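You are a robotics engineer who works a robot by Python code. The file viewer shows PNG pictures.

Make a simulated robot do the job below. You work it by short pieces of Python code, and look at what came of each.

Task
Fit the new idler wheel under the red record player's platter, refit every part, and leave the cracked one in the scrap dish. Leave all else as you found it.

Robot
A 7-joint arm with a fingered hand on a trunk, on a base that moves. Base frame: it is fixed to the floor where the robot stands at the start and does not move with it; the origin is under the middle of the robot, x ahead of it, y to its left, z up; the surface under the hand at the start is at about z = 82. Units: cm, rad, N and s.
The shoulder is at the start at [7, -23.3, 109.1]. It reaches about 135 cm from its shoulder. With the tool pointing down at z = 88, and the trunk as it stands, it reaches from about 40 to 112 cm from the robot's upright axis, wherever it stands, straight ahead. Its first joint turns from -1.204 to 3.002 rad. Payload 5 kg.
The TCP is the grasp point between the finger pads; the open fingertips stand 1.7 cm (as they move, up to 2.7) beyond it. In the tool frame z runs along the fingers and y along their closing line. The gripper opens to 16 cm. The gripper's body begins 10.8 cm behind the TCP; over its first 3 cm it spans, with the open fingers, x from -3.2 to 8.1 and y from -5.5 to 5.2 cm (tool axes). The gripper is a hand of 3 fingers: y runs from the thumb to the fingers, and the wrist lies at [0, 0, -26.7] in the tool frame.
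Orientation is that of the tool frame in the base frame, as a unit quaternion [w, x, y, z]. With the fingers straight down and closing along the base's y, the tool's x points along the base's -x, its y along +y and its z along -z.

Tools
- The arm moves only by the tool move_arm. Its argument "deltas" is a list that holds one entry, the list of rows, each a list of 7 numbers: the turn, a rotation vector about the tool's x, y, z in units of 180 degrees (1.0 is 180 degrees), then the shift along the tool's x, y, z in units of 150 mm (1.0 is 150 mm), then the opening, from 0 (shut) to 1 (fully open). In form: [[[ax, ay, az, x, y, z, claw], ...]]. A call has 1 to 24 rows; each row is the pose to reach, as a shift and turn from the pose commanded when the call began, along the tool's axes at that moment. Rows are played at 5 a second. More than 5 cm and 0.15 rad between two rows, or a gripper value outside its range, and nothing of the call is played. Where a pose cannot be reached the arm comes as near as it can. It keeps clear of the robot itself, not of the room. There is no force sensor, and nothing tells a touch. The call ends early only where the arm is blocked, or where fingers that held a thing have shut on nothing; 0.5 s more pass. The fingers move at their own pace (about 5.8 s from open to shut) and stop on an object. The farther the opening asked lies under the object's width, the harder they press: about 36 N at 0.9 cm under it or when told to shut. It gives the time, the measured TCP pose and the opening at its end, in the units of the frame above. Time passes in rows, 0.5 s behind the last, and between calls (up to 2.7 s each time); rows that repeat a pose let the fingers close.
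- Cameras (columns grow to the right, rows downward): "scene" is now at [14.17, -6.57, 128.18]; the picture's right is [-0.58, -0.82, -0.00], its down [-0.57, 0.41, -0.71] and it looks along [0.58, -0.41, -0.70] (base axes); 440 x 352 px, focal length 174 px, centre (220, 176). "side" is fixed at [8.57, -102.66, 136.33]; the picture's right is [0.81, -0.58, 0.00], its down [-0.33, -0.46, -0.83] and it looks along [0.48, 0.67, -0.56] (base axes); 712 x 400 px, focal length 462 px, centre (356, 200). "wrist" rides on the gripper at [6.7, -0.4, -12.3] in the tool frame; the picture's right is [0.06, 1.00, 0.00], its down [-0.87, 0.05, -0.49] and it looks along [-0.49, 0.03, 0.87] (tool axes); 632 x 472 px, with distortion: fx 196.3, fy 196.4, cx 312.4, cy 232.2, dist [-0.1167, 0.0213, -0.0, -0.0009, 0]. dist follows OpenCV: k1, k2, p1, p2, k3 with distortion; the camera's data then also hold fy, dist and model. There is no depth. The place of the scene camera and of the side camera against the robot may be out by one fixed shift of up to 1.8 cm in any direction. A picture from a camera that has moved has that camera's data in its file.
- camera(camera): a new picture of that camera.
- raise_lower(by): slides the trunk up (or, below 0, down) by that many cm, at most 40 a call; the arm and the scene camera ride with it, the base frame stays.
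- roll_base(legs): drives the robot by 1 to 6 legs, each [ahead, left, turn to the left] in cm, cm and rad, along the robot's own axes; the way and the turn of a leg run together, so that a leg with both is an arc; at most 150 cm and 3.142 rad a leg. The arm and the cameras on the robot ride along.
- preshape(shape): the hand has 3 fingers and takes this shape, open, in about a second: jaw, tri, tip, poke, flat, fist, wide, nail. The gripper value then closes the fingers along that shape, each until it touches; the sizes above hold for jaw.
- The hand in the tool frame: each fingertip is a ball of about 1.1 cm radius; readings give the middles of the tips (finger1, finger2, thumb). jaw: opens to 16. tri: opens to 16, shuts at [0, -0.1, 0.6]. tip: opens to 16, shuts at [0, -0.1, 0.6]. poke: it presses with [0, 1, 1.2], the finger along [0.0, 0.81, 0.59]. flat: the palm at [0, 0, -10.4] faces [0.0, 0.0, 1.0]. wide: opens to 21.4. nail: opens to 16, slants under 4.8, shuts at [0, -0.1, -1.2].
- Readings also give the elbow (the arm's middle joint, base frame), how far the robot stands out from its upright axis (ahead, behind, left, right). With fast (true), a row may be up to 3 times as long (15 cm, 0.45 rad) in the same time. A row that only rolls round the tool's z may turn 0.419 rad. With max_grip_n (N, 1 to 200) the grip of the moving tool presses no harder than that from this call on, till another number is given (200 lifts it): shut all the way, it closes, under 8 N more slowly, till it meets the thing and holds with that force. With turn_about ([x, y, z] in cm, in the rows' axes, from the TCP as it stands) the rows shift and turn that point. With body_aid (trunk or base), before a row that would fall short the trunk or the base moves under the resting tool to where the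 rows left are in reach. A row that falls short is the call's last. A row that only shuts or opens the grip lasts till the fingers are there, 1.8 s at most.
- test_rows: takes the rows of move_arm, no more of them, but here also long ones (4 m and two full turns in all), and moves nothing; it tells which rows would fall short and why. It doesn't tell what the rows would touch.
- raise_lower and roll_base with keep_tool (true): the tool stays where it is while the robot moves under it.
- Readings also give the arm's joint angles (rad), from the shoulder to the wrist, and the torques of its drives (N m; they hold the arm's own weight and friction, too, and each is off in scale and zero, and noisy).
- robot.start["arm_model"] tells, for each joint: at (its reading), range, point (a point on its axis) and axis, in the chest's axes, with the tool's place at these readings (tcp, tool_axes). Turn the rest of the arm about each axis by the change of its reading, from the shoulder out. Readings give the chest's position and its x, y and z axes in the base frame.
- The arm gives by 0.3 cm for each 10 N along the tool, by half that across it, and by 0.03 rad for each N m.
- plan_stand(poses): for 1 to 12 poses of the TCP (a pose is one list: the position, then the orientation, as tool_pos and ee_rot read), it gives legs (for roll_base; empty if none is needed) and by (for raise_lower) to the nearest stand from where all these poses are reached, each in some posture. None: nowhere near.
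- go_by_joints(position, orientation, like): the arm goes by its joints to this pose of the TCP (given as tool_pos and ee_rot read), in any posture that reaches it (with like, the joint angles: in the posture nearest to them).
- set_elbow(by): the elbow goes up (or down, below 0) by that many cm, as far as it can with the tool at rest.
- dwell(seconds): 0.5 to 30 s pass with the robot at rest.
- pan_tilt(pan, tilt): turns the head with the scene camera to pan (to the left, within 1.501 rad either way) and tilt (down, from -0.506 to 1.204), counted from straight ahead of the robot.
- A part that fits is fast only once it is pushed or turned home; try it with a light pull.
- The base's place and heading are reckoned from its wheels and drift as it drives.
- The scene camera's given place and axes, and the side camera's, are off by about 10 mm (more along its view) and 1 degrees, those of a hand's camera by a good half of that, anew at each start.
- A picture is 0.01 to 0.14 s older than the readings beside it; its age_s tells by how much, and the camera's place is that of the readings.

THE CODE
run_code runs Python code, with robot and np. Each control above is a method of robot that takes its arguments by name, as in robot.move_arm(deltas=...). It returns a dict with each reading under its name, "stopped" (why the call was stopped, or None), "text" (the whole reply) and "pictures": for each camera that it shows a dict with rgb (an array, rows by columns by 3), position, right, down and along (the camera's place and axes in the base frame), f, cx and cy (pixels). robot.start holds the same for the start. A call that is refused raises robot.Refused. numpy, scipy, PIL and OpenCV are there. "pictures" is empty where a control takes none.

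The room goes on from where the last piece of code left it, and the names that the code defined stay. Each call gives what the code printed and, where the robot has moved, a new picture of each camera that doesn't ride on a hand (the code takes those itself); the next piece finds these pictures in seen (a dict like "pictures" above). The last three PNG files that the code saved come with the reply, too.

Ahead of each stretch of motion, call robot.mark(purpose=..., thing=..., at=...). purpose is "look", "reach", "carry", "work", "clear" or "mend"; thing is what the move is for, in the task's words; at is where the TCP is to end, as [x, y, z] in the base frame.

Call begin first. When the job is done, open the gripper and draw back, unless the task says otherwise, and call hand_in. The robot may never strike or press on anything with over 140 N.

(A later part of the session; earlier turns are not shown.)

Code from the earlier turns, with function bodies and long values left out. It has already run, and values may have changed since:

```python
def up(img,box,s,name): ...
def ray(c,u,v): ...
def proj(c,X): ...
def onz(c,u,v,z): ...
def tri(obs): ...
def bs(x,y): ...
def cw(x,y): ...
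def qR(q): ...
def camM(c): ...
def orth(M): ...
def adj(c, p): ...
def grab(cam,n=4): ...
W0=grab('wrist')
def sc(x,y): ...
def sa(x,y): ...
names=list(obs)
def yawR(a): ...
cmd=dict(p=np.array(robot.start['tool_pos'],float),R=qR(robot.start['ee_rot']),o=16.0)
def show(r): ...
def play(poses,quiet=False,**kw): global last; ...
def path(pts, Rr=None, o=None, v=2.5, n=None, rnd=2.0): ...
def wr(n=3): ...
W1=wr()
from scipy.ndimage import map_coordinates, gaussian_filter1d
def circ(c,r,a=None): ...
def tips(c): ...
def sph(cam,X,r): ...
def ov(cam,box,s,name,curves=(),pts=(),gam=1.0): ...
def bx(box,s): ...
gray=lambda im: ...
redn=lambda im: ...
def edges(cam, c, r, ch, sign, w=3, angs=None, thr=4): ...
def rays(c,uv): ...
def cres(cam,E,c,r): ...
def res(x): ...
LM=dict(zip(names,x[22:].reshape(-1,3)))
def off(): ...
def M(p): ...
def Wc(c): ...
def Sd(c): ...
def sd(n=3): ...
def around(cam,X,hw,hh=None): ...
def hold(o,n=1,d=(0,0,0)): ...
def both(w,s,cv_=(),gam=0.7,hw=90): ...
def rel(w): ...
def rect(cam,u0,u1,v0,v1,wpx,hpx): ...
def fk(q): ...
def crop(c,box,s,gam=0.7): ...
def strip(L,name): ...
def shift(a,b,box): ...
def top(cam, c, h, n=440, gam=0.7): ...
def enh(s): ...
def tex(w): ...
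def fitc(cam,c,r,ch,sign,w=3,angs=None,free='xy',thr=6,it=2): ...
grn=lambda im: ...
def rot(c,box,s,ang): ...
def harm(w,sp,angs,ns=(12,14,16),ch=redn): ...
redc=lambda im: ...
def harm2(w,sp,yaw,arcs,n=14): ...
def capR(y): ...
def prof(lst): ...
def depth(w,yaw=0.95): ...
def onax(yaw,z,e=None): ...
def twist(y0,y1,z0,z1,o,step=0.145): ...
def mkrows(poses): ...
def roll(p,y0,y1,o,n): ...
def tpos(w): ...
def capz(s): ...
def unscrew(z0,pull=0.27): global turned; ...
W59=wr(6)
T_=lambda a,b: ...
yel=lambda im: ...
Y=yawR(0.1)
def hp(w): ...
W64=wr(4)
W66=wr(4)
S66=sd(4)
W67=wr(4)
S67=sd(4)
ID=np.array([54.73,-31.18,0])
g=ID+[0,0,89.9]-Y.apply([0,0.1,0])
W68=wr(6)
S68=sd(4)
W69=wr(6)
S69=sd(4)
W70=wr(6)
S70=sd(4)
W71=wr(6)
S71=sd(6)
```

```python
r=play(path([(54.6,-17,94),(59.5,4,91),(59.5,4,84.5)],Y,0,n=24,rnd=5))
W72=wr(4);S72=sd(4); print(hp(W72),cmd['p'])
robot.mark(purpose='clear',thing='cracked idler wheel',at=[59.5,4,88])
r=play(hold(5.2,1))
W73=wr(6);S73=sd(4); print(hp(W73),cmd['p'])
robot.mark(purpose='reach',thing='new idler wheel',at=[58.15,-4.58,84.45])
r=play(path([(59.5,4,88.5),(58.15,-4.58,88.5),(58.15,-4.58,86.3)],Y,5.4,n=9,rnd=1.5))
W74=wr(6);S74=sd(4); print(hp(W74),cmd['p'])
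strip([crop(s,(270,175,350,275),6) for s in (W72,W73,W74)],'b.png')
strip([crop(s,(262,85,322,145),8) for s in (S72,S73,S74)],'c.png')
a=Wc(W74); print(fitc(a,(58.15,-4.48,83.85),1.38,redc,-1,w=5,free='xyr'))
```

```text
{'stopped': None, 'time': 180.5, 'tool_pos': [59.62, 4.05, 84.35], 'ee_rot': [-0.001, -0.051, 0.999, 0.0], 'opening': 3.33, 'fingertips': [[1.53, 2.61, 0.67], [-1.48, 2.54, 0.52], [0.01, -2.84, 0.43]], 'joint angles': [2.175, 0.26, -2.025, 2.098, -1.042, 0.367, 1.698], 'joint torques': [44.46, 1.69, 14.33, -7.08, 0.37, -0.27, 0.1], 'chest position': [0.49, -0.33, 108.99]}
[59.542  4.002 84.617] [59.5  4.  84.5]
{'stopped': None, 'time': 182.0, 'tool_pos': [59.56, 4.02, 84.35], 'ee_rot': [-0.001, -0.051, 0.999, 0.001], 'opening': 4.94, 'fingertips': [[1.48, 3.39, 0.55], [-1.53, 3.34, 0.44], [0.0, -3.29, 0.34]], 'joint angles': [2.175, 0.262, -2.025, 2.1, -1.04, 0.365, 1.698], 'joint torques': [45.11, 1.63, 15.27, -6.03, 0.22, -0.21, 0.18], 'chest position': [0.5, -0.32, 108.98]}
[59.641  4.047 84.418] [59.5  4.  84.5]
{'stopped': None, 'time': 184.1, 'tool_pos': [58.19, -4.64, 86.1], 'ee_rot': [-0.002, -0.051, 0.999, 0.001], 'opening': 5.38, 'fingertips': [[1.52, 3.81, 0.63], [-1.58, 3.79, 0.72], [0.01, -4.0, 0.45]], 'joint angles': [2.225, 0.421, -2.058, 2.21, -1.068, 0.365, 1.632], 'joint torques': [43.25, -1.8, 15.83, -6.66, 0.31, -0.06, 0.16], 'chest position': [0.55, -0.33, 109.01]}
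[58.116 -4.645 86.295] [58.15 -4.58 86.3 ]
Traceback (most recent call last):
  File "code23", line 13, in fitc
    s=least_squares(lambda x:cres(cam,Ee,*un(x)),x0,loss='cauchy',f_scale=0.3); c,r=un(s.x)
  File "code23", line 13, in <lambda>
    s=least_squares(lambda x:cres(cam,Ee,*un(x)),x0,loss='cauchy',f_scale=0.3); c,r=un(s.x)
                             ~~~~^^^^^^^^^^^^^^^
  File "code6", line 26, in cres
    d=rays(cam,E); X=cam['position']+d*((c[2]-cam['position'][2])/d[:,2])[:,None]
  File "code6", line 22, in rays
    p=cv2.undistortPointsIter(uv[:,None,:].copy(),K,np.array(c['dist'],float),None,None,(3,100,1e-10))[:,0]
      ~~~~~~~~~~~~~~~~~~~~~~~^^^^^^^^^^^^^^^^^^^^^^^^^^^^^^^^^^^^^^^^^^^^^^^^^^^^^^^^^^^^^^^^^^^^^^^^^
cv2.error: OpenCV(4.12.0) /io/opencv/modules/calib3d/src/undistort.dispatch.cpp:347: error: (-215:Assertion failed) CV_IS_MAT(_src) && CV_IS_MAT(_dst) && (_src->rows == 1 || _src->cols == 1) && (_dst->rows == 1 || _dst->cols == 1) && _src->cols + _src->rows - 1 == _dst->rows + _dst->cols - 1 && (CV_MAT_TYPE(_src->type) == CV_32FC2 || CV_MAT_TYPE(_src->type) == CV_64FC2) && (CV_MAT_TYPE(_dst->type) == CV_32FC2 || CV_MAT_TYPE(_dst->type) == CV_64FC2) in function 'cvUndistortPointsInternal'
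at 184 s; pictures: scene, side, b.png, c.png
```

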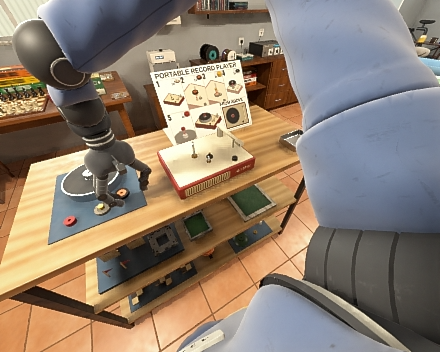

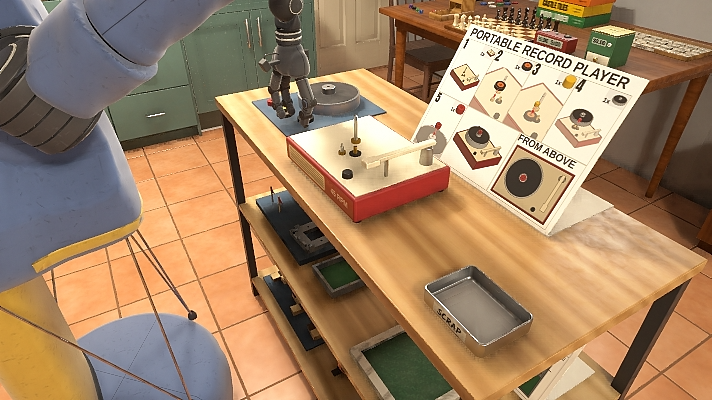

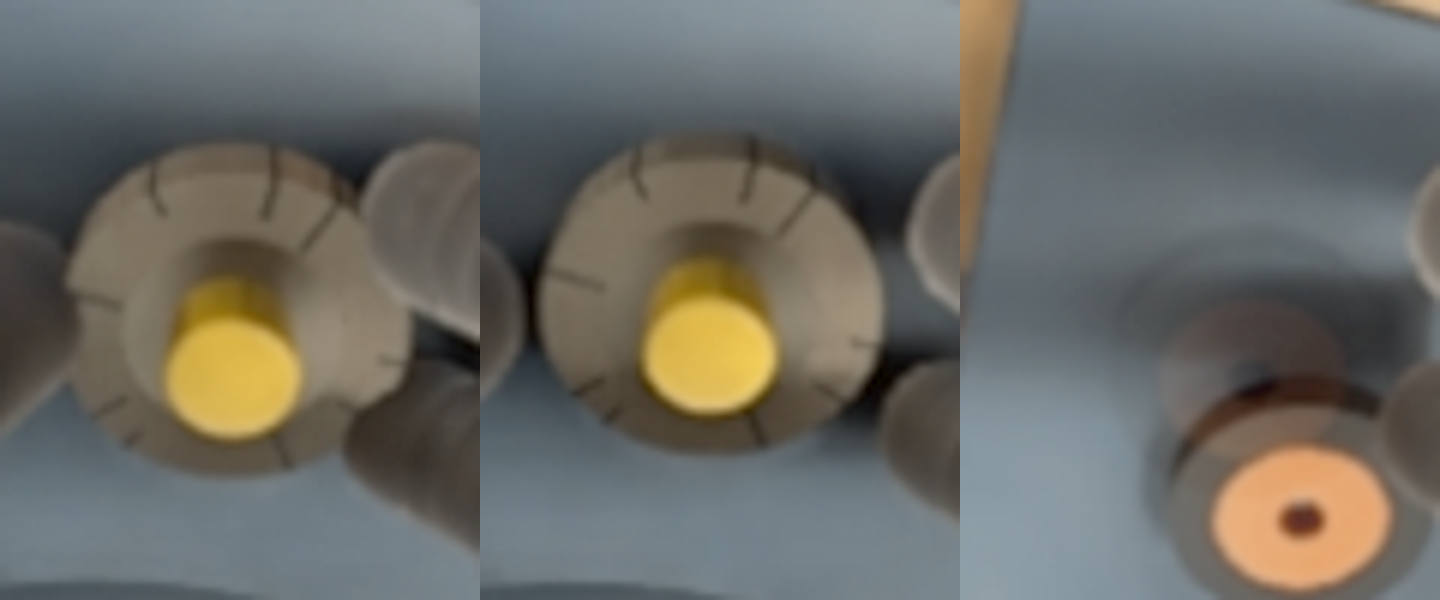

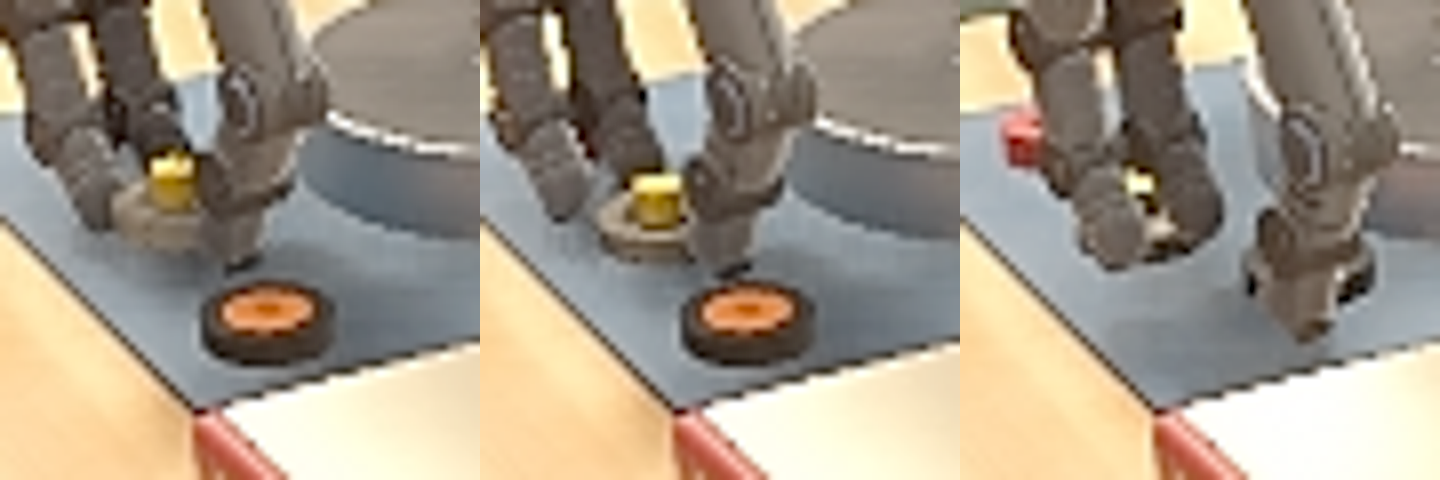

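```python
W75=wr(4);S75=sd(4);C2=grab('scene',4)
a=Wc(W75); ov(a,(0,0,632,472),2,'a.png',pts=[proj(a,np.array([LM[k] for k in names[:5]]))])
strip([crop(C2,(40,140,170,250),8)],'b.png')
X=onz(a,270+342/6-.5,175+520/6-.5,83.85); print(X)
print(fitc(a,X,1.38,redc,-1,w=5,free='xyr'))
print(fitc(Wc(W0),LM['wheel'],1.38,redc,-1,w=3,free='xyr'),fitc(Wc(W1),LM['wheel'],1.38,redc,-1,w=3,free='xyr'))
```

```text
[62.449 -2.175 83.85 ]
(array([62.47 , -2.176, 83.85 ]), np.float64(1.406150939000225), 60, 0.09441412232073626)
(array([58.197, -4.456, 83.806]), np.float64(1.4188338610230047), 60, 0.08716729460722131) (array([58.137, -4.49 , 83.806]), np.float64(1.4191938570795333), 60, 0.09150171501073576)
at 184 s; pictures: a.png, b.png
```

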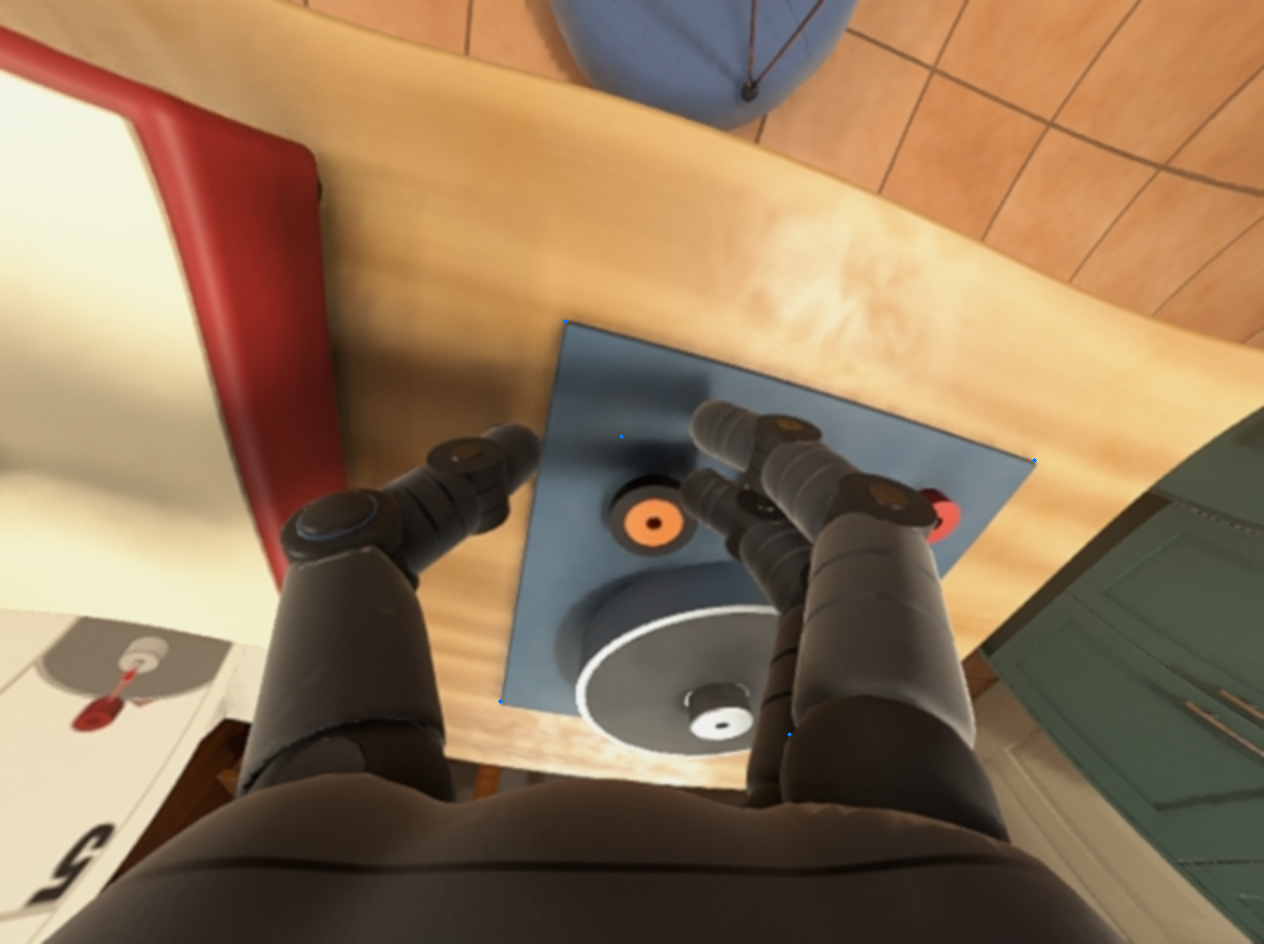

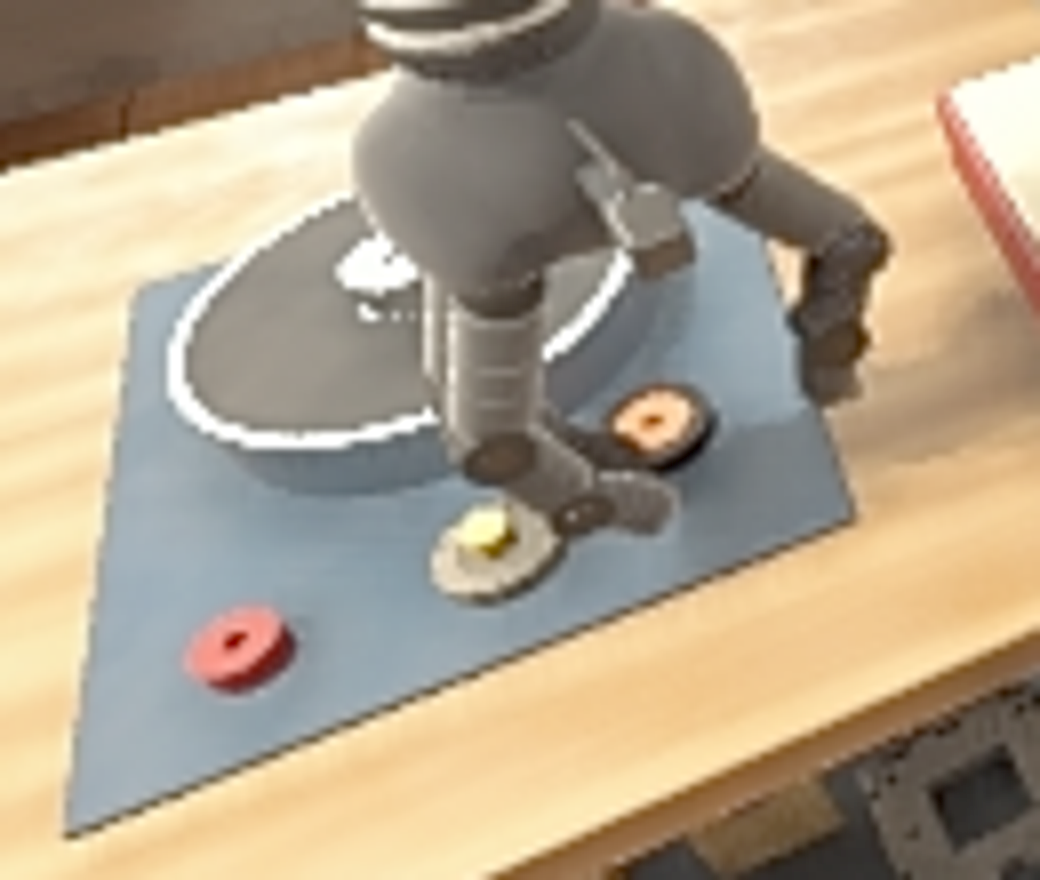

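```python
a=Wc(W73); OY=fitc(a,onz(a,270+230/6-.5,175+355/6-.5,84.9),0.8,gray,-1,free='xyr'); print(OY)
robot.mark(purpose='reach',thing='new idler wheel',at=[62.55,-2.2,84.45])
Y=yawR(1.12); NW=np.array([62.5,-2.15,0])
r=play(path([(60.3,-3.4,87.6),NW+[0,0,86.6]-Y.apply([0,0.1,0])],Y,4.5,n=10,rnd=2))
W76=wr(6);S76=sd(4); print(hp(W76),cmd['p'])
a=Wc(W76); f=fitc(a,NW+[0,0,83.78],1.415,redc,-1,w=5,free='xyr'); print(f)
ov(a,(170,110,450,330),4,'a.png',[sph(a,t-[0,0,2.15],1.1) for t in tips(W76)])
```

```text
(array([59.496,  4.057, 84.9  ]), np.float64(0.7713851478454359), 60, 0.09137661688496276)
{'stopped': None, 'time': 186.9, 'tool_pos': [62.64, -2.12, 86.56], 'ee_rot': [0.001, -0.531, 0.847, -0.001], 'opening': 4.3, 'fingertips': [[1.56, 3.27, 0.71], [-1.47, 3.31, 0.71], [0.09, -3.35, 0.48]], 'joint angles': [2.26, 0.342, -2.131, 2.098, -0.998, 0.407, 0.571], 'joint torques': [44.87, -0.62, 14.24, -8.03, 0.23, -0.16, 0.13], 'chest position': [0.52, -0.28, 108.94]}
[62.524 -1.965 86.633] [62.59  -2.194 86.6  ]
(array([62.468, -1.881, 83.78 ]), np.float64(1.406475415190495), 60, 0.08791574056400231)
at 187 s; pictures: scene, side, a.png
```

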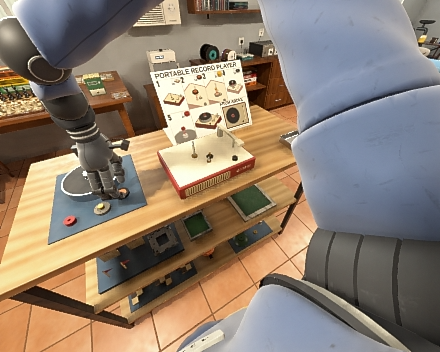

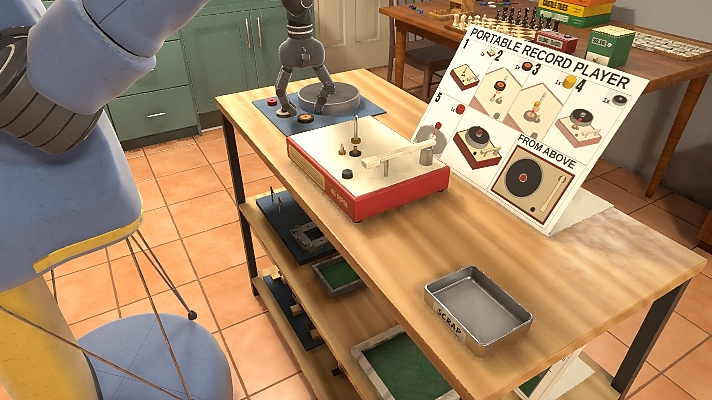

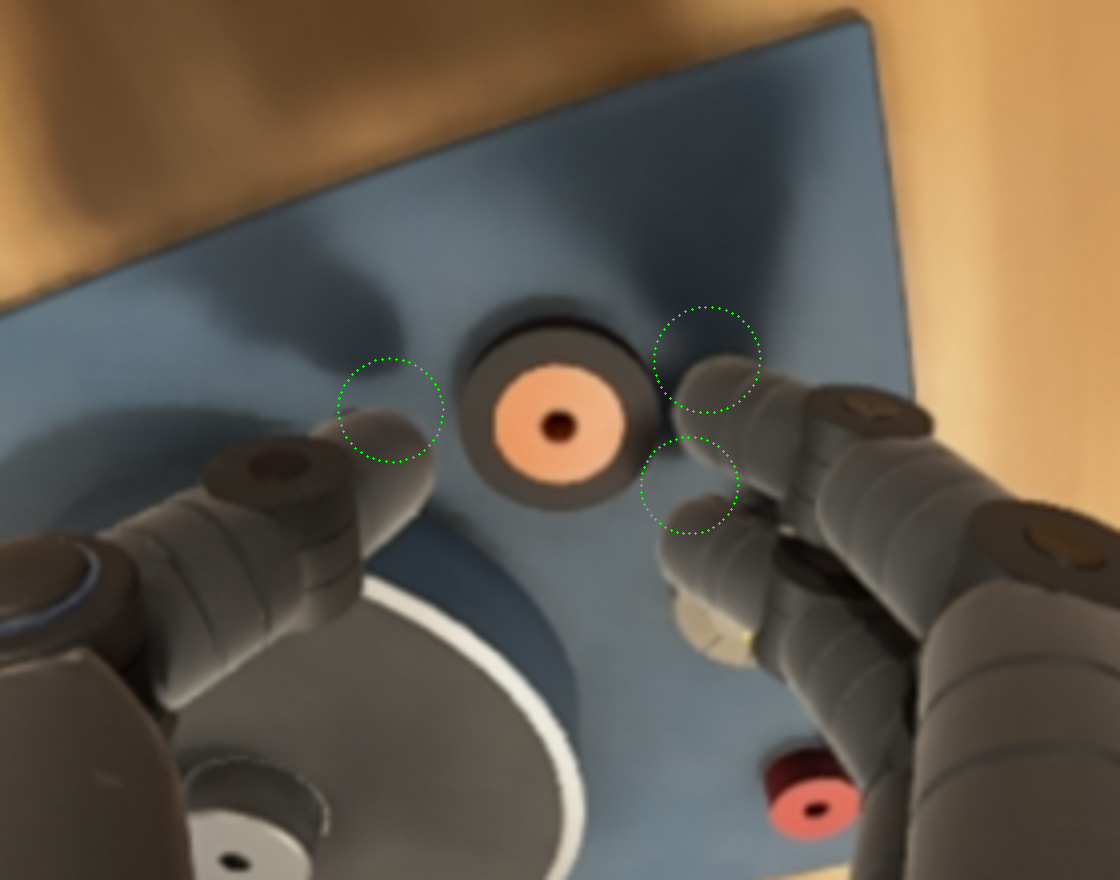

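```python
r=play(path([cmd['p']*[1,1,0]+[0.02,0.03,84.42]],Y,4.5,n=4),max_grip_n=7)
W77=wr(2)
r=play(hold(0,1),max_grip_n=7)
W78=wr(4);S78=sd(4)
robot.mark(purpose='carry',thing='new idler wheel, to the idler post',at=[54.72,-31.3,90.2])
r=play([(cmd['p']+[0,0,dz],Y,0) for dz in (0.3,0.9,1.7,2.4,2.8)])
W79=wr(4);S79=sd(4)
strip([crop(s,(270,175,350,275),6) for s in (W77,W78,W79)],'b.png')
strip([crop(s,(275,80,335,135),11) for s in (S78,S79)],'c.png')
```

```text
{'stopped': None, 'time': 188.1, 'tool_pos': [62.53, -2.15, 84.48], 'ee_rot': [0.001, -0.53, 0.848, 0.0], 'opening': 4.3, 'fingertips': [[1.56, 3.27, 0.71], [-1.47, 3.31, 0.71], [0.09, -3.35, 0.48]], 'joint angles': [2.229, 0.339, -2.138, 2.101, -0.991, 0.374, 0.576], 'joint torques': [43.32, 0.11, 12.63, -7.07, 0.34, -0.3, 0.08], 'chest position': [0.5, -0.28, 108.94]}
{'stopped': None, 'time': 189.3, 'tool_pos': [62.54, -2.16, 84.45], 'ee_rot': [0.001, -0.53, 0.848, 0.0], 'opening': 3.36, 'fingertips': [[1.49, 2.76, 0.58], [-1.54, 2.81, 0.6], [0.09, -2.81, 0.42]], 'joint angles': [2.229, 0.339, -2.138, 2.101, -0.991, 0.372, 0.576], 'joint torques': [44.53, -0.08, 14.07, -6.5, -0.07, -0.19, 0.23], 'chest position': [0.5, -0.28, 108.94]}
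{'stopped': None, 'time': 190.8, 'tool_pos': [62.37, -2.3, 87.22], 'ee_rot': [0.001, -0.53, 0.848, -0.001], 'opening': 3.25, 'fingertips': [[1.53, 2.71, 0.77], [-1.53, 2.75, 0.74], [0.09, -2.81, 0.42]], 'joint angles': [2.267, 0.344, -2.126, 2.098, -1.0, 0.415, 0.572], 'joint torques': [44.83, -0.34, 14.29, -8.34, 0.34, -0.1, 0.11], 'chest position': [0.56, -0.4, 108.89]}
at 191 s; pictures: scene, side, b.png, c.png
```

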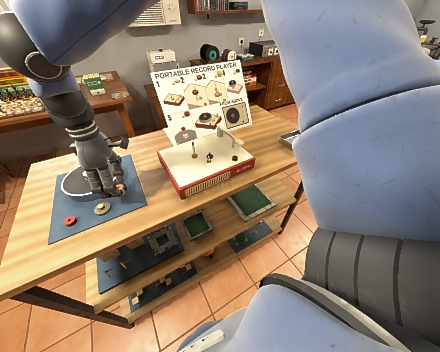

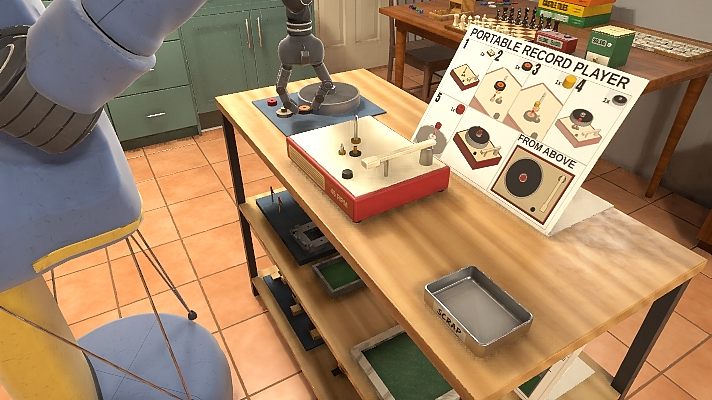

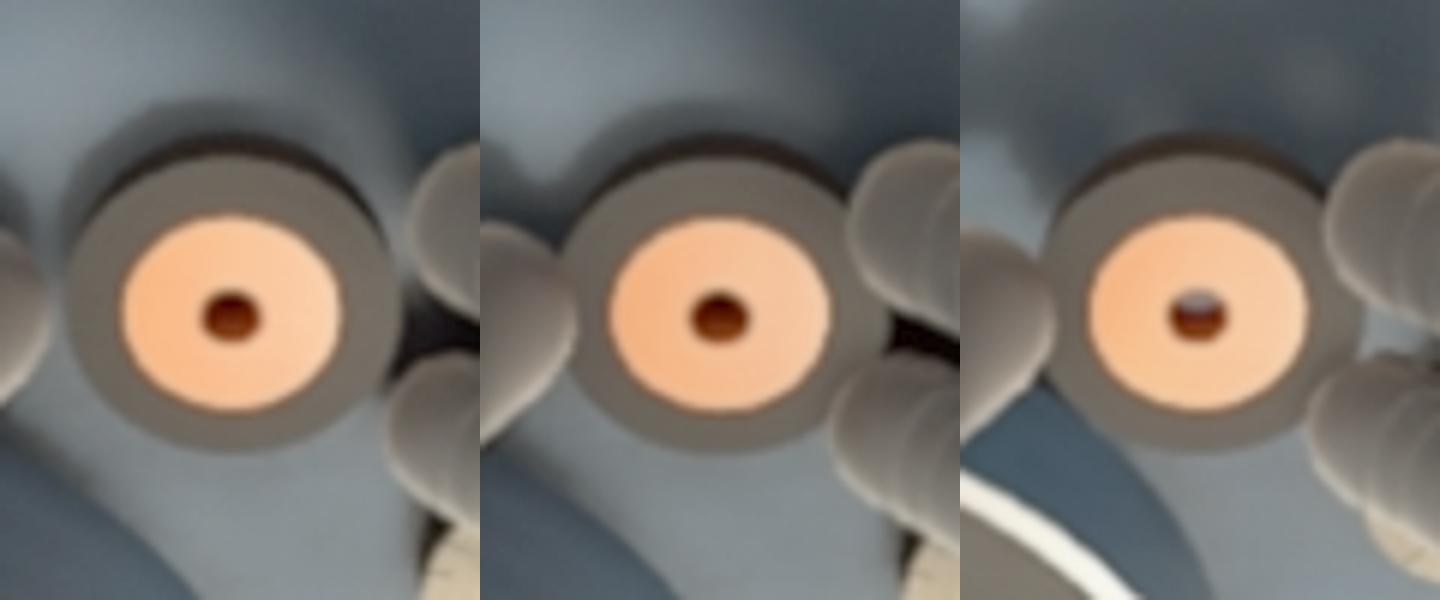

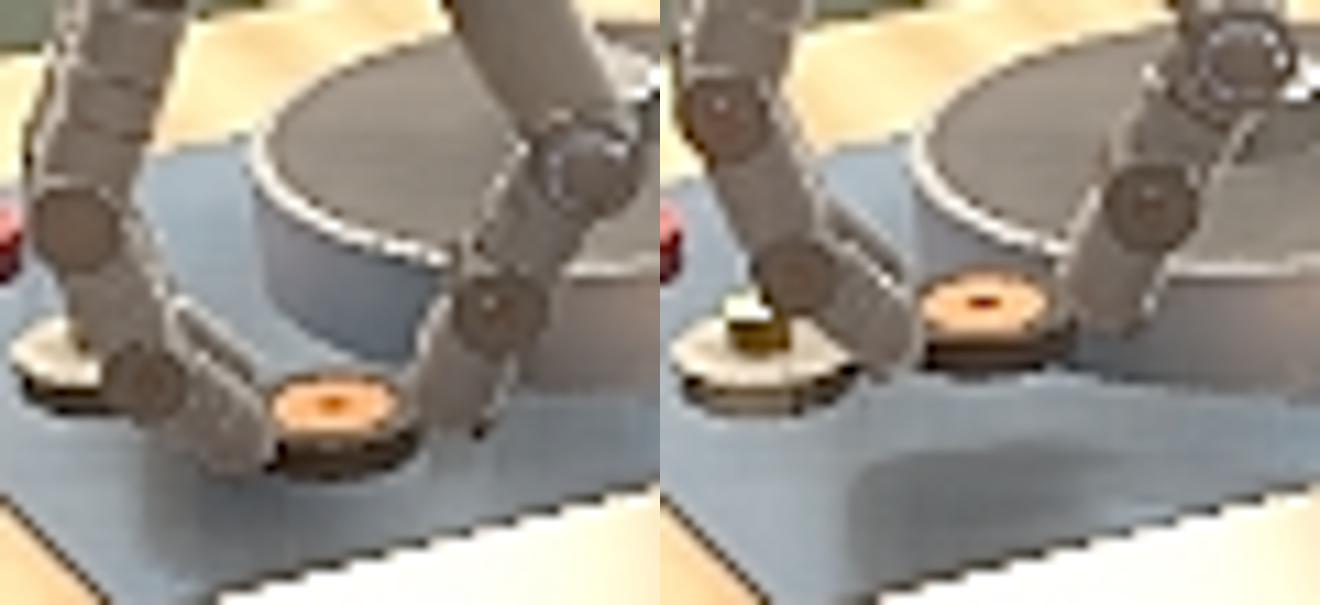

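```python
Y=yawR(0.1)
r=play(path([(61,-4,93.5),(54.6,-17,94.2),(54.73,-31.3,94.0),(54.73,-31.3,92.6)],Y,0,n=22,rnd=3))
W80=wr(8);S80=sd(8); print(hp(W80),cmd['p'])
def line_pts(cam,A,B,ch,sign,w=4,n=40):
    t=np.linspace(0,1,n)[:,None]; X=A+(B-A)*t; p=proj(cam,X); d=proj(cam,X+(B-A)*0.001)-p; d/=np.linalg.norm(d,axis=1)[:,None]
    nn=np.stack([d[:,1],-d[:,0]],1); I=ch(cam['rgb']); s=np.arange(-w-1,w+1.01,0.1); Ee=[]
    for pi,ni in zip(p,nn):
        q=pi+s[:,None]*ni
        if q.min()<1 or q[:,0].max()>I.shape[1]-2 or q[:,1].max()>I.shape[0]-2: continue
        g=np.abs(gaussian_filter1d(map_coordinates(I,[q[:,1],q[:,0]],order=1),5,order=1,mode='nearest')*10)
        k=np.argmax(g[10:-10])+10
        if g[k]>20 and 10<k<len(s)-11: Ee.append(q[k])
    return np.array(Ee).reshape(-1,2)
def back(cam,Ee,z):
    d=rays(cam,Ee); return cam['position']+d*((z-cam['position'][2])/d[:,2])[:,None]
blu=lambda im: im[...,2].astype(float)
a=Wc(W59); cFL=onz(a,*cw(850,380),88.06); cFR=onz(a,*cw(386,158),88.06); cBL=onz(a,*cw(686,600),88.06); KN=onz(a,*cw(493,253),89.5); print(cFL,cFR,cBL,KN)
for w in (W59,W64,W68,W69,W71,W80):
    a=Wc(w); X=back(a,line_pts(a,cFL+(cFR-cFL)*0.1,cFL+(cFR-cFL)*0.9,grn,1),88.06); k=np.polyfit(X[:,1]+31.2,X[:,0],1)
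    try: f=fitc(a,(60.1,-28.5,88.585),1.0,blu,1,angs=np.r_[np.arange(60,130,5),np.arange(-80,-10,5)],free='xyr')
    except Exception: f=None
    print(k,len(X),f)
a=Wc(W68); print('cap',fitc(a,(54.7,-31.15,90.76),0.8,gray,-1,free='xyr'),'disc',fitc(a,(54.7,-31.15,89.63),1.41,gray,1,angs=np.arange(130,290,5),thr=1.5,free='xyr'))
a=Wc(W80); print('new',fitc(a,(54.7,-31.15,91.9),1.412,redc,-1,w=5,free='xyz'))
ov(a,(0,0,632,472),2,'a.png'); ov(Wc(W68),(0,0,632,472),2,'b.png')
strip([crop(s,(318,115,368,170),12) for s in (S71,S80)],'c.png')
```

```text
{'stopped': None, 'time': 195.7, 'tool_pos': [54.68, -31.18, 92.52], 'ee_rot': [0.0, -0.051, 0.999, -0.001], 'opening': 3.26, 'fingertips': [[1.53, 2.71, 0.77], [-1.53, 2.75, 0.74], [0.09, -2.81, 0.42]], 'joint angles': [2.529, 0.902, -2.29, 2.327, -1.271, 0.45, 1.18], 'joint torques': [30.95, -19.11, 13.83, -6.51, 0.34, -0.06, 0.21], 'chest position': [0.3, -0.47, 108.95]}
[ 54.768 -31.191  92.489] [ 54.73 -31.3   92.6 ]
[ 49.443 -17.658  88.06 ] [ 47.778 -45.958  88.06 ] [ 70.678 -18.981  88.06 ] [ 50.288 -39.268  89.5  ]
[ 0.066 48.714] 40 (array([ 60.169, -28.468,  88.585]), np.float64(1.0713062222027048), 28, 0.04110958951039163)
[ 0.068 48.776] 40 (array([ 60.159, -28.578,  88.585]), np.float64(1.0922002271315732), 28, 0.08479861926588031)
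[ 0.068 48.695] 40 (array([ 60.078, -28.544,  88.585]), np.float64(1.1033157142881125), 28, 0.0744357463651685)
[ 0.067 48.753] 40 (array([ 60.181, -28.484,  88.585]), np.float64(1.0928002388301923), 28, 0.07348620504694162)
[ 0.069 48.684] 40 (array([ 60.106, -28.505,  88.585]), np.float64(1.0843841824963438), 20, 0.0832160048525186)
[ 0.069 48.741] 40 (array([ 60.12 , -28.588,  88.585]), np.float64(1.0625506062722838), 26, 0.08321753509226415)
cap (array([ 54.656, -31.195,  90.76 ]), np.float64(0.7894153149022556), 59, 0.09864349661924736) disc (array([ 54.679, -31.174,  89.63 ]), np.float64(1.4024020856934074), 29, 0.09738269213356757)
new (array([ 54.865, -31.109,  91.56 ]), 1.412, 60, 0.09383284772001813)
at 196 s; pictures: scene, side, a.png, b.png, c.png
```

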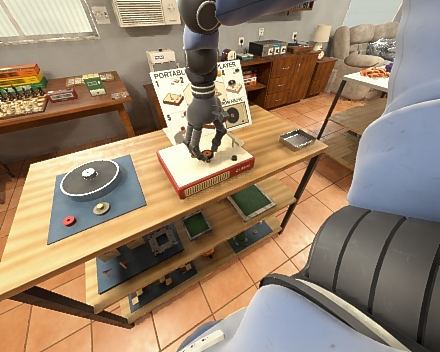

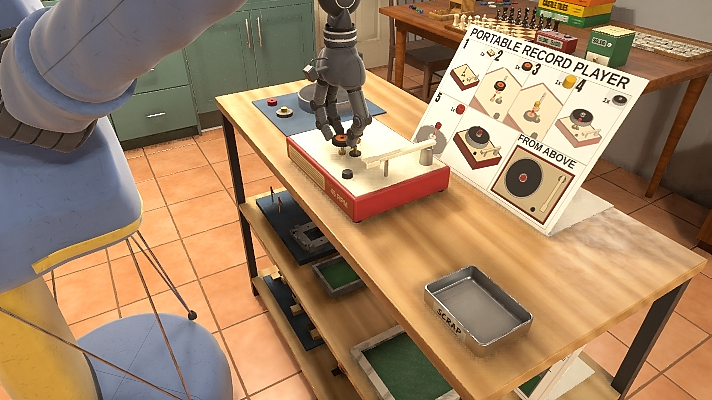

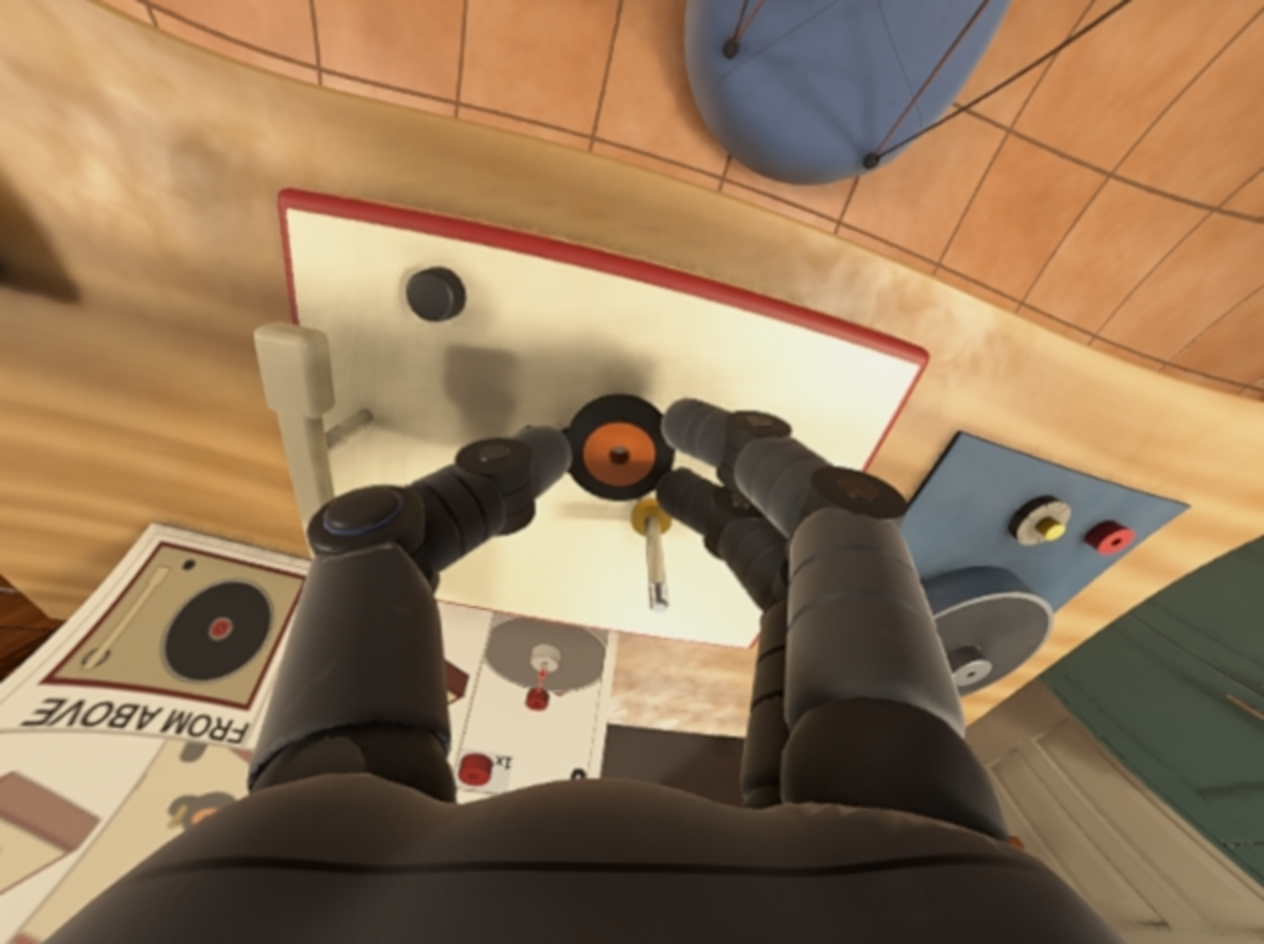

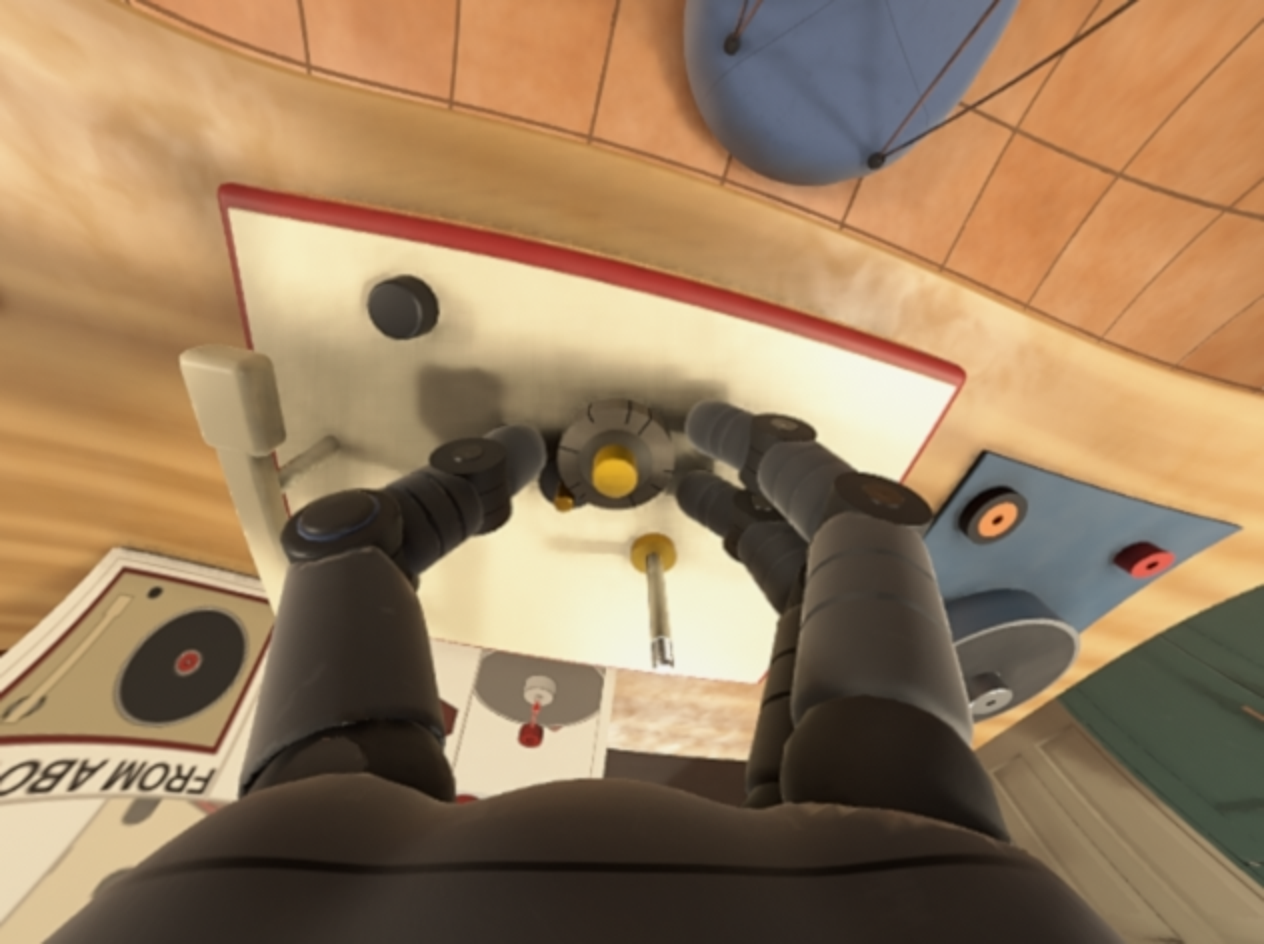

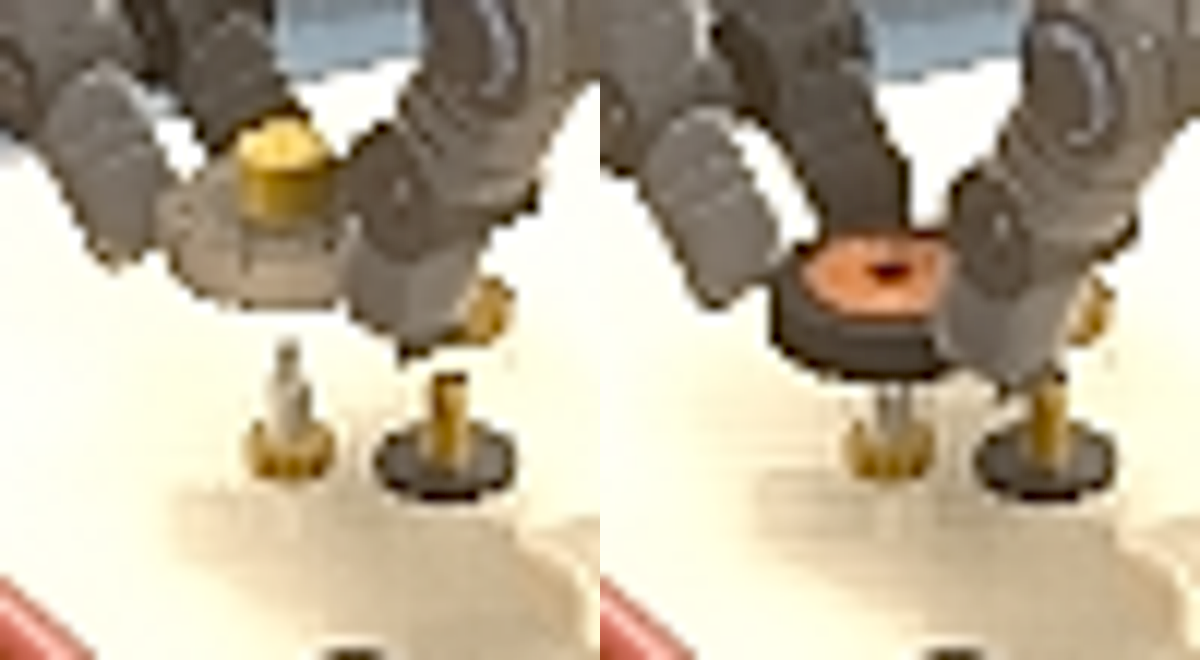

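```python
print(tri([(Wc(W80),*proj(Wc(W80),np.array([54.865,-31.109,91.56]))[0]),(Sd(S80),318+285/12-.5,115+271/12-.5)]))
def post(w):
    a=Wc(w); X=back(a,line_pts(a,cFL+(cFR-cFL)*0.1,cFL+(cFR-cFL)*0.9,grn,1),88.06); k=np.polyfit(X[:,1]+31.2,X[:,0],1)
    f=fitc(a,(60.1,-28.5,88.585),1.09,blu,1,angs=np.r_[np.arange(60,130,5),np.arange(-80,-10,5)],free='xyr')[0]
    return np.array([54.667+0.5*(k[1]-48.695+f[0]-60.078),-31.185+f[1]+28.544])
p=cmd['p']+[-0.09,-0.11,0]
r=play([(p+[0,0,dz],Y,0) for dz in (-0.03,-0.15,-0.35,-0.6)])
W81=wr(6);S81=sd(4); print(hp(W81),cmd['p'],post(W81))
print('new',fitc(Wc(W81),(54.7,-31.2,91.1),1.40,redc,-1,w=5,free='xyz'))
strip([crop(s,(270,175,350,275),7) for s in (W80,W81)],'b.png')
strip([crop(s,(318,115,368,170),12) for s in (S80,S81)],'c.png')
```

```text
(array([ 54.729, -31.127,  91.816]), [0.0, 0.0])
{'stopped': None, 'time': 196.7, 'tool_pos': [54.65, -31.38, 91.96], 'ee_rot': [0.0, -0.051, 0.999, -0.002], 'opening': 3.26, 'fingertips': [[1.53, 2.71, 0.77], [-1.53, 2.75, 0.74], [0.09, -2.81, 0.42]], 'joint angles': [2.522, 0.906, -2.29, 2.33, -1.271, 0.44, 1.182], 'joint torques': [31.04, -18.82, 15.06, -7.71, 0.42, 0.0, 0.22], 'chest position': [0.3, -0.48, 108.95]}
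[ 54.609 -31.316  92.087] [ 54.64 -31.41  92.  ] [ 54.738 -31.219]
new (array([ 54.671, -31.214,  91.299]), 1.4, 60, 0.07629196780563269)
at 197 s; pictures: scene, side, b.png, c.png
```

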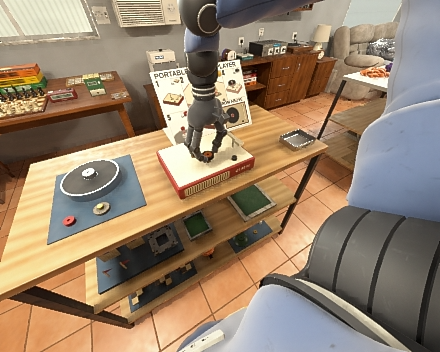

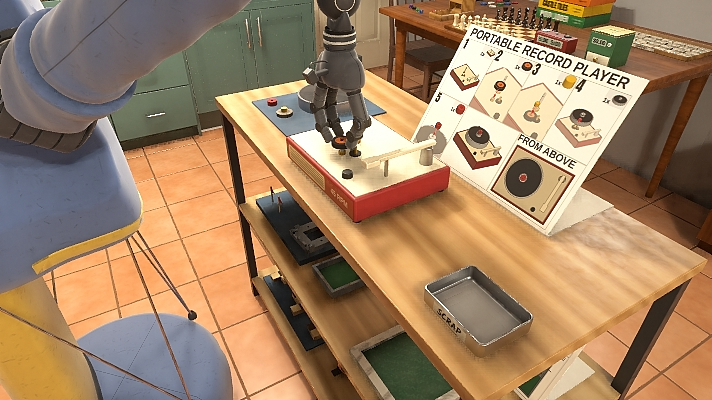

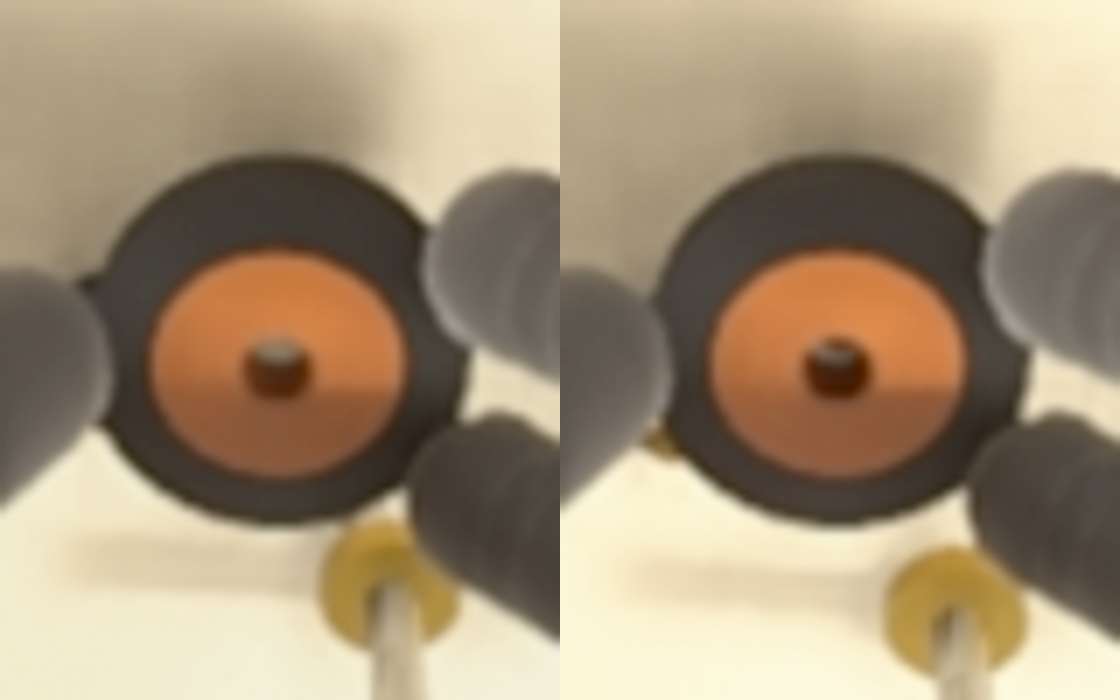

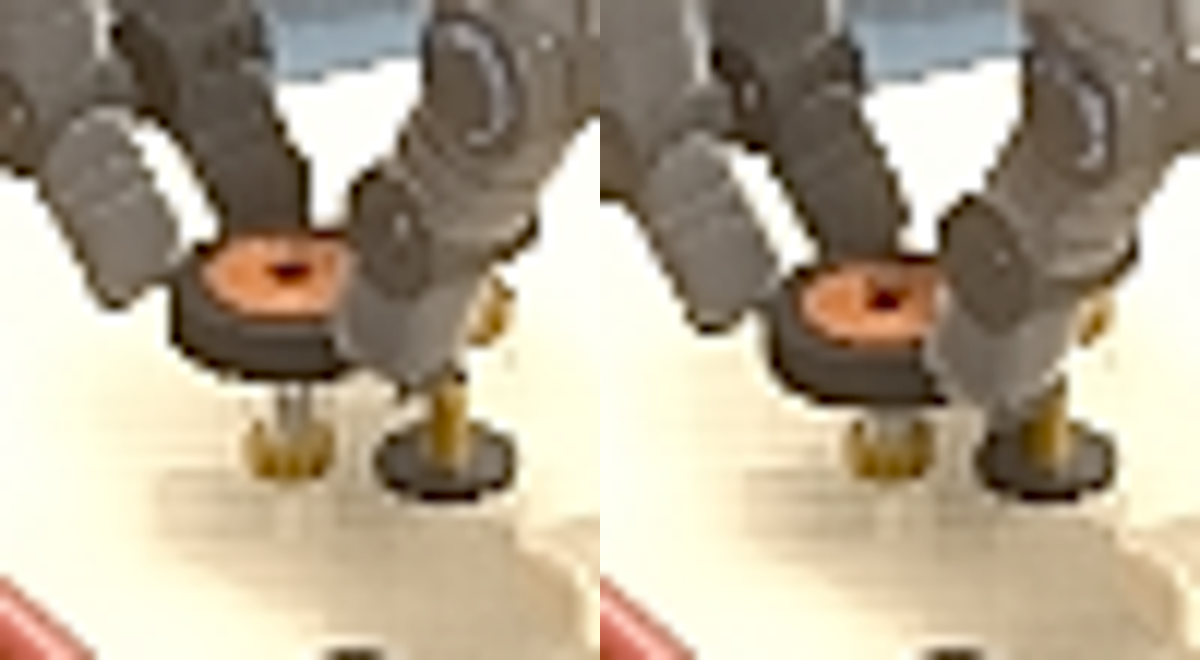

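```python
p=cmd['p']+[0.08,0,0]
r=play([(p+[0,0,-dz],Y,0) for dz in (0.15,0.35,0.55,0.75,0.95,1.2,1.45,1.62,1.75)])
W82=wr(6);S82=sd(4); print(hp(W82),cmd['p'],post(W82))
print('new',fitc(Wc(W82),(54.7,-31.2,89.63),1.40,redc,-1,w=6,free='xyz'))
strip([crop(s,(270,175,350,275),7) for s in (W81,W82)],'b.png')
strip([crop(s,(318,120,368,175),12) for s in (S69,S82)],'c.png')
```

```text
{'stopped': None, 'time': 198.9, 'tool_pos': [54.7, -31.4, 90.47], 'ee_rot': [0.001, -0.052, 0.999, -0.001], 'opening': 3.26, 'fingertips': [[1.53, 2.71, 0.77], [-1.48, 2.84, 0.62], [0.09, -2.81, 0.42]], 'joint angles': [2.494, 0.915, -2.295, 2.337, -1.26, 0.405, 1.183], 'joint torques': [28.59, -17.4, 11.46, -6.33, -0.26, -0.72, 0.23], 'chest position': [0.25, -0.44, 108.96]}
[ 54.64  -31.537  90.312] [ 54.72 -31.41  90.25] [ 54.631 -31.378]
new (array([ 54.833, -31.36 ,  89.396]), 1.4, 60, 0.2907783668090296)
at 199 s; pictures: scene, side, b.png, c.png
```

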